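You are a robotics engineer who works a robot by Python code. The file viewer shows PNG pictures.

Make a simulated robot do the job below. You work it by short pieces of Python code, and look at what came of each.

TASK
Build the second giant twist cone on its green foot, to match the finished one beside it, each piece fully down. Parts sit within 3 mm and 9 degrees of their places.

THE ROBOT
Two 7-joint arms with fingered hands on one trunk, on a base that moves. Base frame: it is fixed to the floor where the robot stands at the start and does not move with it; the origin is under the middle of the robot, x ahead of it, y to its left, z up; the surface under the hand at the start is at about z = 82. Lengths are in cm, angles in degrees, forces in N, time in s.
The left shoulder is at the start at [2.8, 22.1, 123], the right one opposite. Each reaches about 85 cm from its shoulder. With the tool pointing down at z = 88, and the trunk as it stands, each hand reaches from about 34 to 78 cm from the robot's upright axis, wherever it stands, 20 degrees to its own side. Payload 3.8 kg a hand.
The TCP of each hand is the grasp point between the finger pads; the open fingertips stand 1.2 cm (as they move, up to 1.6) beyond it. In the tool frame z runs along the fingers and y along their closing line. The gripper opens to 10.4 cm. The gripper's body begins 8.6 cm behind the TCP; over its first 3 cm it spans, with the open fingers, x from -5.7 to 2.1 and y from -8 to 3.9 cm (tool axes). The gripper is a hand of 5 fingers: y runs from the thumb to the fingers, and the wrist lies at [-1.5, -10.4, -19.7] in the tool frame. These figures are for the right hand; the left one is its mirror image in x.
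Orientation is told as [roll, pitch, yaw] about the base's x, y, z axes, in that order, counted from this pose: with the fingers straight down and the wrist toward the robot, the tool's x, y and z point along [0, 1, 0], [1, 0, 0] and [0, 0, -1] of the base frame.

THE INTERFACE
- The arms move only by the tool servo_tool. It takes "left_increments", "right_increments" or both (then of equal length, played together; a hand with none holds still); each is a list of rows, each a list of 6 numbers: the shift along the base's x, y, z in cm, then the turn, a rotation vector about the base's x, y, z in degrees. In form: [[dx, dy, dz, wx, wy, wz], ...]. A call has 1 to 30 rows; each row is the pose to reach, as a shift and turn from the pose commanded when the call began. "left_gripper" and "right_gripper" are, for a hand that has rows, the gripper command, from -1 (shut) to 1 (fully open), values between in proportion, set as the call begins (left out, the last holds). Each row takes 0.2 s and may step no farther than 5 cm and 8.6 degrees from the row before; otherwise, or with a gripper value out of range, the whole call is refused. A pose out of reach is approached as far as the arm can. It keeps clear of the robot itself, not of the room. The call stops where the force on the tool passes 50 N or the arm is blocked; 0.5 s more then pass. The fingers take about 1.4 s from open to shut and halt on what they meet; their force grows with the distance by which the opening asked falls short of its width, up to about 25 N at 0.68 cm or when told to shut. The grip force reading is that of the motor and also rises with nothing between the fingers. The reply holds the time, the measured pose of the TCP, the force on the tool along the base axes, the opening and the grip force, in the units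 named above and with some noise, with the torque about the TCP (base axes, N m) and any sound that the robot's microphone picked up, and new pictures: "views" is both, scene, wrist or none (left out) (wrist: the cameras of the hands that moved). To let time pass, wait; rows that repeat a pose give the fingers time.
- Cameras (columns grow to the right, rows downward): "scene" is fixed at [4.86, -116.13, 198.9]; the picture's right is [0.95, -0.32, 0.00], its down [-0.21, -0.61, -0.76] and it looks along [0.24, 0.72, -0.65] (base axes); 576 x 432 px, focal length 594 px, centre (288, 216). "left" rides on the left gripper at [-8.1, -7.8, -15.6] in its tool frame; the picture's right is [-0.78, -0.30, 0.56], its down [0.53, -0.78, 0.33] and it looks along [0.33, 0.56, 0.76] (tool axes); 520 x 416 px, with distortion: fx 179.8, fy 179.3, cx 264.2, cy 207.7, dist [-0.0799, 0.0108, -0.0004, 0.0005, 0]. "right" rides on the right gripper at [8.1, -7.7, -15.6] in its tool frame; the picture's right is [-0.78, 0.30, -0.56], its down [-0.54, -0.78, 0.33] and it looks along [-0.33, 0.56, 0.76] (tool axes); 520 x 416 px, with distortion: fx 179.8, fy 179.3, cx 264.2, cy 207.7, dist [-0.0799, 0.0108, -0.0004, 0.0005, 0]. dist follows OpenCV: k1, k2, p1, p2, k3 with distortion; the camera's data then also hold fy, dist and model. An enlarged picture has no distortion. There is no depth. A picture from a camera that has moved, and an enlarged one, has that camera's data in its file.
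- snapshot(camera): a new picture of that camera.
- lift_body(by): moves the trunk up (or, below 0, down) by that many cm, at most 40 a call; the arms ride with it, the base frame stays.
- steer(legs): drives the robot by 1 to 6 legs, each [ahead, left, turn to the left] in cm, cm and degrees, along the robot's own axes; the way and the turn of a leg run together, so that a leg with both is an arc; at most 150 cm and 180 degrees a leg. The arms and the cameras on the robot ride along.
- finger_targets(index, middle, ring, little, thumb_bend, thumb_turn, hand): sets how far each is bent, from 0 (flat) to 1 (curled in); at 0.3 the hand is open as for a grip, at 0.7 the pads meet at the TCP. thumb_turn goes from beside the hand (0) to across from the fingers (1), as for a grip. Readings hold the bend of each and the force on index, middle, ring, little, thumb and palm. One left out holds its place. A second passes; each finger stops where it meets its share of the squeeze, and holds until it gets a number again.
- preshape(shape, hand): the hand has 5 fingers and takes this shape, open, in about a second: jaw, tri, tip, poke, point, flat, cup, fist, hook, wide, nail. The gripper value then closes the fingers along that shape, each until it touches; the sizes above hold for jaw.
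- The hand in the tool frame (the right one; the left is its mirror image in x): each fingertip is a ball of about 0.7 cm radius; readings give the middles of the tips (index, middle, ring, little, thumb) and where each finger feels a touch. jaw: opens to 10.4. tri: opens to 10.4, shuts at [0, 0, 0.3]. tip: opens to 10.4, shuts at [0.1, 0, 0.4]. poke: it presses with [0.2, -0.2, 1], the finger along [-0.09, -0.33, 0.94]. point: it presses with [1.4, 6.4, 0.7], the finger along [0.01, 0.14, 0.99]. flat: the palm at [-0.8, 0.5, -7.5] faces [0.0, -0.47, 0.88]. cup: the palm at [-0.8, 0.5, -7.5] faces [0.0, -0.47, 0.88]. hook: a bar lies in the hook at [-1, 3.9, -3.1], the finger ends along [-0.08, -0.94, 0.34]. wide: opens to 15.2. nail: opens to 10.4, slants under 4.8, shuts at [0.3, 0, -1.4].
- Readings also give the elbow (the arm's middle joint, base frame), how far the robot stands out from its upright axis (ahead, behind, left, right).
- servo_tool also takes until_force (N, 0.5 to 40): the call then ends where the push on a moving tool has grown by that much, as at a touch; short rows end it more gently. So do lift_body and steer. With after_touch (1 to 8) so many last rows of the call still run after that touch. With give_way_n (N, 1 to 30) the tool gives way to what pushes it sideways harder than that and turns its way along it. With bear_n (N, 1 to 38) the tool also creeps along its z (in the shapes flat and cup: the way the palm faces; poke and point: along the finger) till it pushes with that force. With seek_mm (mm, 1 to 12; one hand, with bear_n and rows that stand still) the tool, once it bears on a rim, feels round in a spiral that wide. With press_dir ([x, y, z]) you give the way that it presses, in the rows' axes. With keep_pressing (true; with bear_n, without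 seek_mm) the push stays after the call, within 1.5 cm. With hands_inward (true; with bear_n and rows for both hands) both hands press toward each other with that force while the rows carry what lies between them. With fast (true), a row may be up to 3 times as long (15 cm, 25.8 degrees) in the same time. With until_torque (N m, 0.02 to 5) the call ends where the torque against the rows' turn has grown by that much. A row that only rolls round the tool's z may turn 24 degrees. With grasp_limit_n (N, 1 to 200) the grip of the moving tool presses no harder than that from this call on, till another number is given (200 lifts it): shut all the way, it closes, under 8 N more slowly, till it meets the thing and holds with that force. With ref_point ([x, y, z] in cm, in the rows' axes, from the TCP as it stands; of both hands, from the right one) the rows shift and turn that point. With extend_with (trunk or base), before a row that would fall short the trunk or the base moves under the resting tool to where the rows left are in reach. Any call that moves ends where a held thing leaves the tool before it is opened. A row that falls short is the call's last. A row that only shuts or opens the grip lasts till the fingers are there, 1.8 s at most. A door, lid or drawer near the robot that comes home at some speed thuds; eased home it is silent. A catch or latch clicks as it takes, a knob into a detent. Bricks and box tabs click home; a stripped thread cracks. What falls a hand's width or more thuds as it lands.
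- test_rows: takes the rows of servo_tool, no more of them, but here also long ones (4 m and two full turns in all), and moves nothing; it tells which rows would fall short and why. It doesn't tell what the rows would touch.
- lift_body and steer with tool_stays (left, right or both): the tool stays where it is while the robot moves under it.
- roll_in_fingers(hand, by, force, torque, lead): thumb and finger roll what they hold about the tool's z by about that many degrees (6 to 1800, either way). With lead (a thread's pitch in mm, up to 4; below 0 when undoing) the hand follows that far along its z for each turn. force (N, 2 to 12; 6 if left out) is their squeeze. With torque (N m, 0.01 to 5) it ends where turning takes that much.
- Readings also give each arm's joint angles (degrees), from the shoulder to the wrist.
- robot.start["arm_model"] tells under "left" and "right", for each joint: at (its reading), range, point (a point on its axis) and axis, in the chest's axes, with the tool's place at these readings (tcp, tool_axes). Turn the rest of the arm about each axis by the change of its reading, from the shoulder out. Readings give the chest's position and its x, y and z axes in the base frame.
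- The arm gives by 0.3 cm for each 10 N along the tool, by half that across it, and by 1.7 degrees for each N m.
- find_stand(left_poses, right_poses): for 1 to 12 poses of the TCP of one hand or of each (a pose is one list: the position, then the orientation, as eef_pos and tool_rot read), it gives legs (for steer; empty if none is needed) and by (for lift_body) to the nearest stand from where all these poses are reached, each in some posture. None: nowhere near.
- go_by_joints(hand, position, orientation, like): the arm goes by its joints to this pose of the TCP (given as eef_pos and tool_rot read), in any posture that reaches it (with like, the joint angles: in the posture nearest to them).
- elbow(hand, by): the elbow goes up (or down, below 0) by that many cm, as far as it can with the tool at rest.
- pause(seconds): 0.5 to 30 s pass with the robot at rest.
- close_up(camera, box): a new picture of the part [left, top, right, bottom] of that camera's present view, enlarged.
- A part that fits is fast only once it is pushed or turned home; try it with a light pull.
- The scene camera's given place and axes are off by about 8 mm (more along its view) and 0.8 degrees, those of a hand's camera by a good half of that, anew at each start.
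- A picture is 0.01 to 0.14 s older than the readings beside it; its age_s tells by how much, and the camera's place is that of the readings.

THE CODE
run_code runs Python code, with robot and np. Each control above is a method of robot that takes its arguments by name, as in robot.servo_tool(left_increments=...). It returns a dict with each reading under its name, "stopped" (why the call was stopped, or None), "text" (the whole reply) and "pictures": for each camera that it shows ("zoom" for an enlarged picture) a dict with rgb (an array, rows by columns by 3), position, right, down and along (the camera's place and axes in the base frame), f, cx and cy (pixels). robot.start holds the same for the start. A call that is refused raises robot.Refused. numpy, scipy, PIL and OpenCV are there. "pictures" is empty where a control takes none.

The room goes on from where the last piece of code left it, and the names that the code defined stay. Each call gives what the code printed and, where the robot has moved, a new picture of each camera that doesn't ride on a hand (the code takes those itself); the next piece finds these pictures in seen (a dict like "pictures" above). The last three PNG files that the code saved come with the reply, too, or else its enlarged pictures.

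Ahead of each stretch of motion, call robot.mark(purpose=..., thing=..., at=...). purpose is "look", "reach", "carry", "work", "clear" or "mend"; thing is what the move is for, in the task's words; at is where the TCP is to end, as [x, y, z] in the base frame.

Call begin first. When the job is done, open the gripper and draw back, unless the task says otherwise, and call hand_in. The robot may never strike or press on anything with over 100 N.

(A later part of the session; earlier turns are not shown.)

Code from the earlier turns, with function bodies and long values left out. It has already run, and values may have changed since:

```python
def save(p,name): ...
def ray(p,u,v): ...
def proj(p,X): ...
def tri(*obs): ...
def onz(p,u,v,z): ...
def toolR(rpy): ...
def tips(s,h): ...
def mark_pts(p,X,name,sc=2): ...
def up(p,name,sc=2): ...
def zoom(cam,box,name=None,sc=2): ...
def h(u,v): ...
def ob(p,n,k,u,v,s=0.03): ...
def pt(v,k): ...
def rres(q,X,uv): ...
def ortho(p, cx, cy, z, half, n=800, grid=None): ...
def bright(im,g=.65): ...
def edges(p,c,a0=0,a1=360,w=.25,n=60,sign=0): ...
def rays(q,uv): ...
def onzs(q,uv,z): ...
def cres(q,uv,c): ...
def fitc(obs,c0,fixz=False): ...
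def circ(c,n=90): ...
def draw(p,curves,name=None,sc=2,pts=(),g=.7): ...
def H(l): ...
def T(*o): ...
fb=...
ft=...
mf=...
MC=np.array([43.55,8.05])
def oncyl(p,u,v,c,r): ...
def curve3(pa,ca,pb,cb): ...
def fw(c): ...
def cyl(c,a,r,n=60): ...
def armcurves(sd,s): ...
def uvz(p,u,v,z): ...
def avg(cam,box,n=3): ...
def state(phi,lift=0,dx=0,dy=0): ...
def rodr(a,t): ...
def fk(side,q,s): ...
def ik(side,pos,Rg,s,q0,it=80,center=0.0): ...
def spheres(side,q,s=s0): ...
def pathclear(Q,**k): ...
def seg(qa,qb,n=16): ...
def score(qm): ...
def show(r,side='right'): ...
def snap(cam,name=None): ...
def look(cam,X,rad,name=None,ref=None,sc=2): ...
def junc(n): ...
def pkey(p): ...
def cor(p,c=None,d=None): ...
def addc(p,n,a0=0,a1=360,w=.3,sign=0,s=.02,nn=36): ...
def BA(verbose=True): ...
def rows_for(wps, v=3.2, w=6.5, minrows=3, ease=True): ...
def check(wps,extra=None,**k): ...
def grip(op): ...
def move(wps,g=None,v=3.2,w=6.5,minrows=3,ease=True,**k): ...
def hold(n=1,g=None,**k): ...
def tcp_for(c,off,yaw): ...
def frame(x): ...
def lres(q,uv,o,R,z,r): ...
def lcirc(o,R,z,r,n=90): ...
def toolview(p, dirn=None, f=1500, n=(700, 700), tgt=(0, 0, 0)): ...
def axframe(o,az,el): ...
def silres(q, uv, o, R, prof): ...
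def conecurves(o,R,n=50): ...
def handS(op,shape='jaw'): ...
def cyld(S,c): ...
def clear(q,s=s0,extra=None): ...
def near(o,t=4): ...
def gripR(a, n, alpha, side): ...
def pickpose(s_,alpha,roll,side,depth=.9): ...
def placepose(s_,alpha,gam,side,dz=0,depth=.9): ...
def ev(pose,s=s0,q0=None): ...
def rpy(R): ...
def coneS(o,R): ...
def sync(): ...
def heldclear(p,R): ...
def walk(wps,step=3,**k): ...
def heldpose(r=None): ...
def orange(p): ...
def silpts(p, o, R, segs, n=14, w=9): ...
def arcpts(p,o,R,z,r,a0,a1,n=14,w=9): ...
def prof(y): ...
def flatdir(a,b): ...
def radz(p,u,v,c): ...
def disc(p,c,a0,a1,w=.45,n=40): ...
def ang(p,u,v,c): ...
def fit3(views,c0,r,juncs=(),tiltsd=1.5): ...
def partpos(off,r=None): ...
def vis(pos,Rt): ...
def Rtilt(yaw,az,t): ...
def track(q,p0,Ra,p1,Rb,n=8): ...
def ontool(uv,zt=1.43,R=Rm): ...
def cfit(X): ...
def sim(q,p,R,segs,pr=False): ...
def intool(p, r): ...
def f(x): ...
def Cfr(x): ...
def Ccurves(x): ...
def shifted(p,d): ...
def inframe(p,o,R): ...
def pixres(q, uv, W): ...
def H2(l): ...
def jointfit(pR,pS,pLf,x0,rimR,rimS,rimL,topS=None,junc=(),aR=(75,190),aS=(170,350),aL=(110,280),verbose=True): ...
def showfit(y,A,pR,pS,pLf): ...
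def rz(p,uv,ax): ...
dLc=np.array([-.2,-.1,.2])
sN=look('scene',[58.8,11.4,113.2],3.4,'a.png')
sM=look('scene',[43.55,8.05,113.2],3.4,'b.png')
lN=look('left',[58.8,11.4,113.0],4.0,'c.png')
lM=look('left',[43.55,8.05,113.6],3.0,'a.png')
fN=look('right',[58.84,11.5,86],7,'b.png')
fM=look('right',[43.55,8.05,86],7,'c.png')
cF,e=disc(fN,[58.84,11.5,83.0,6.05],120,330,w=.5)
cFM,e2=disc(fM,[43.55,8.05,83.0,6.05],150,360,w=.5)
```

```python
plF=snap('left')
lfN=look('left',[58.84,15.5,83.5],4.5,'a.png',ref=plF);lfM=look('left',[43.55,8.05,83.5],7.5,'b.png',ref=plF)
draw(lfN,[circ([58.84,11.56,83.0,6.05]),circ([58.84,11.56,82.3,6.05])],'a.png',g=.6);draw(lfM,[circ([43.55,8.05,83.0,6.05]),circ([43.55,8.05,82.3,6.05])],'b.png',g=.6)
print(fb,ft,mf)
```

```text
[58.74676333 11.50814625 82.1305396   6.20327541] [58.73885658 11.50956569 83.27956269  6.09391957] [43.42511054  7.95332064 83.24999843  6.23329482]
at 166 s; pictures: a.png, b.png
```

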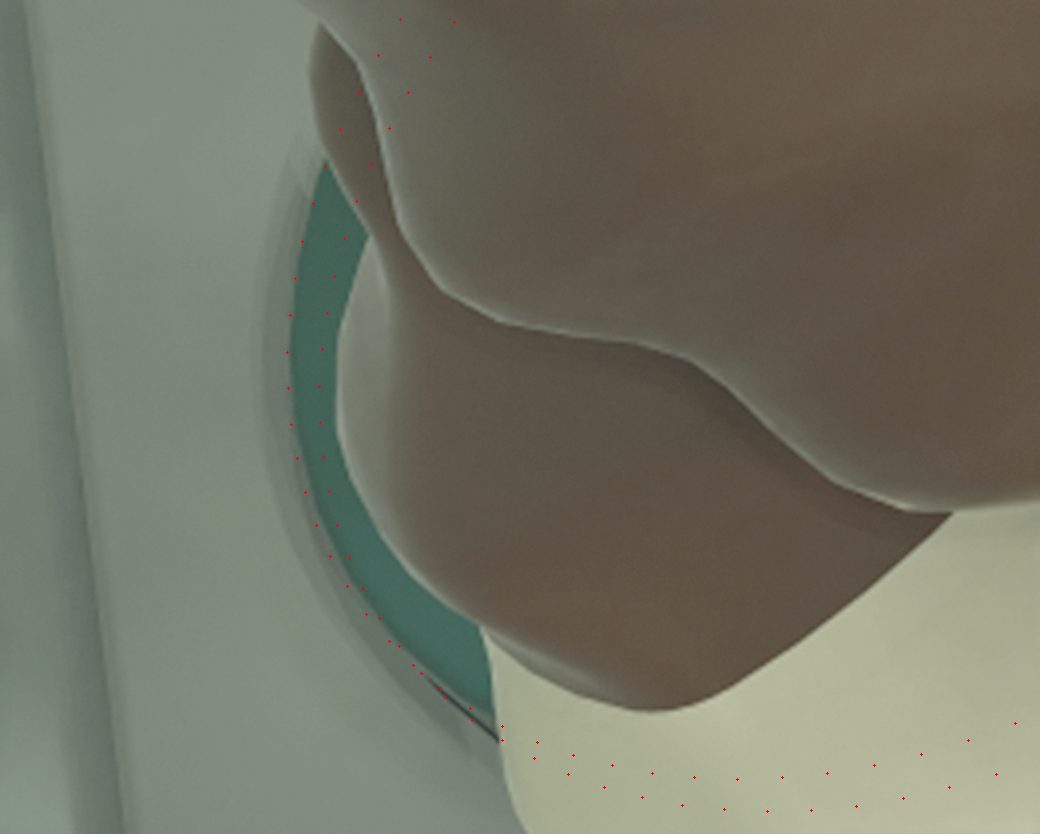

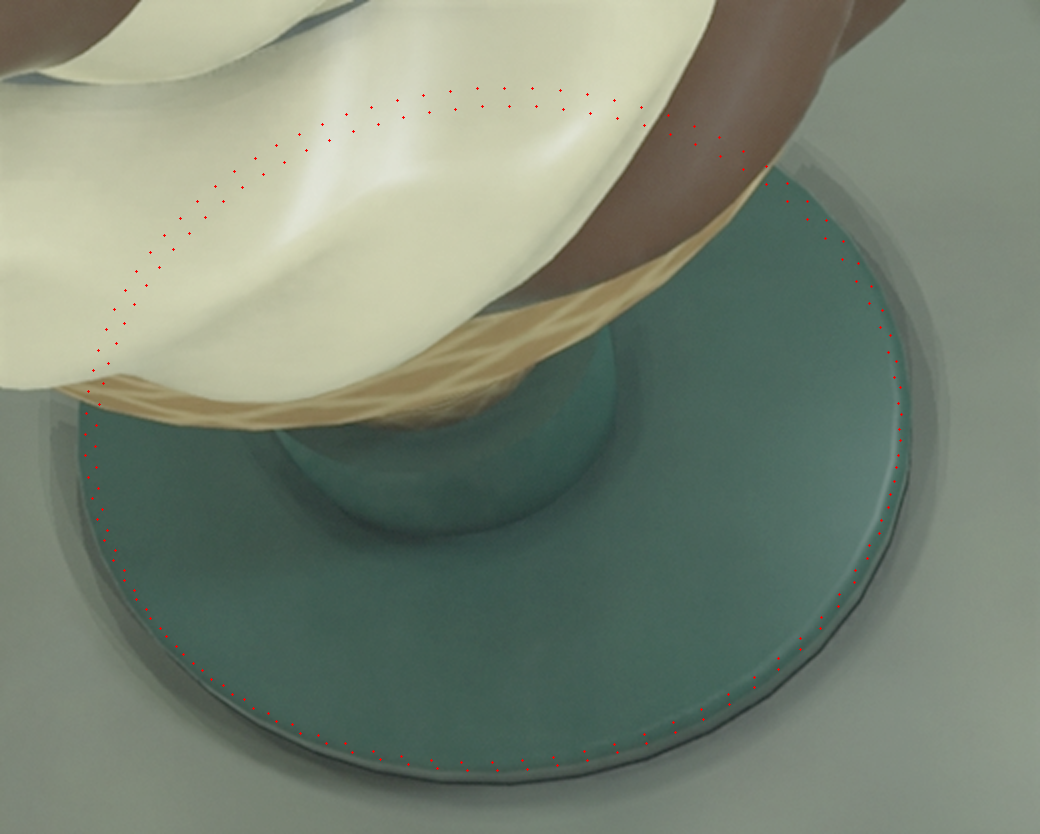

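Request:
hand_in()

```text
Handed in.
```

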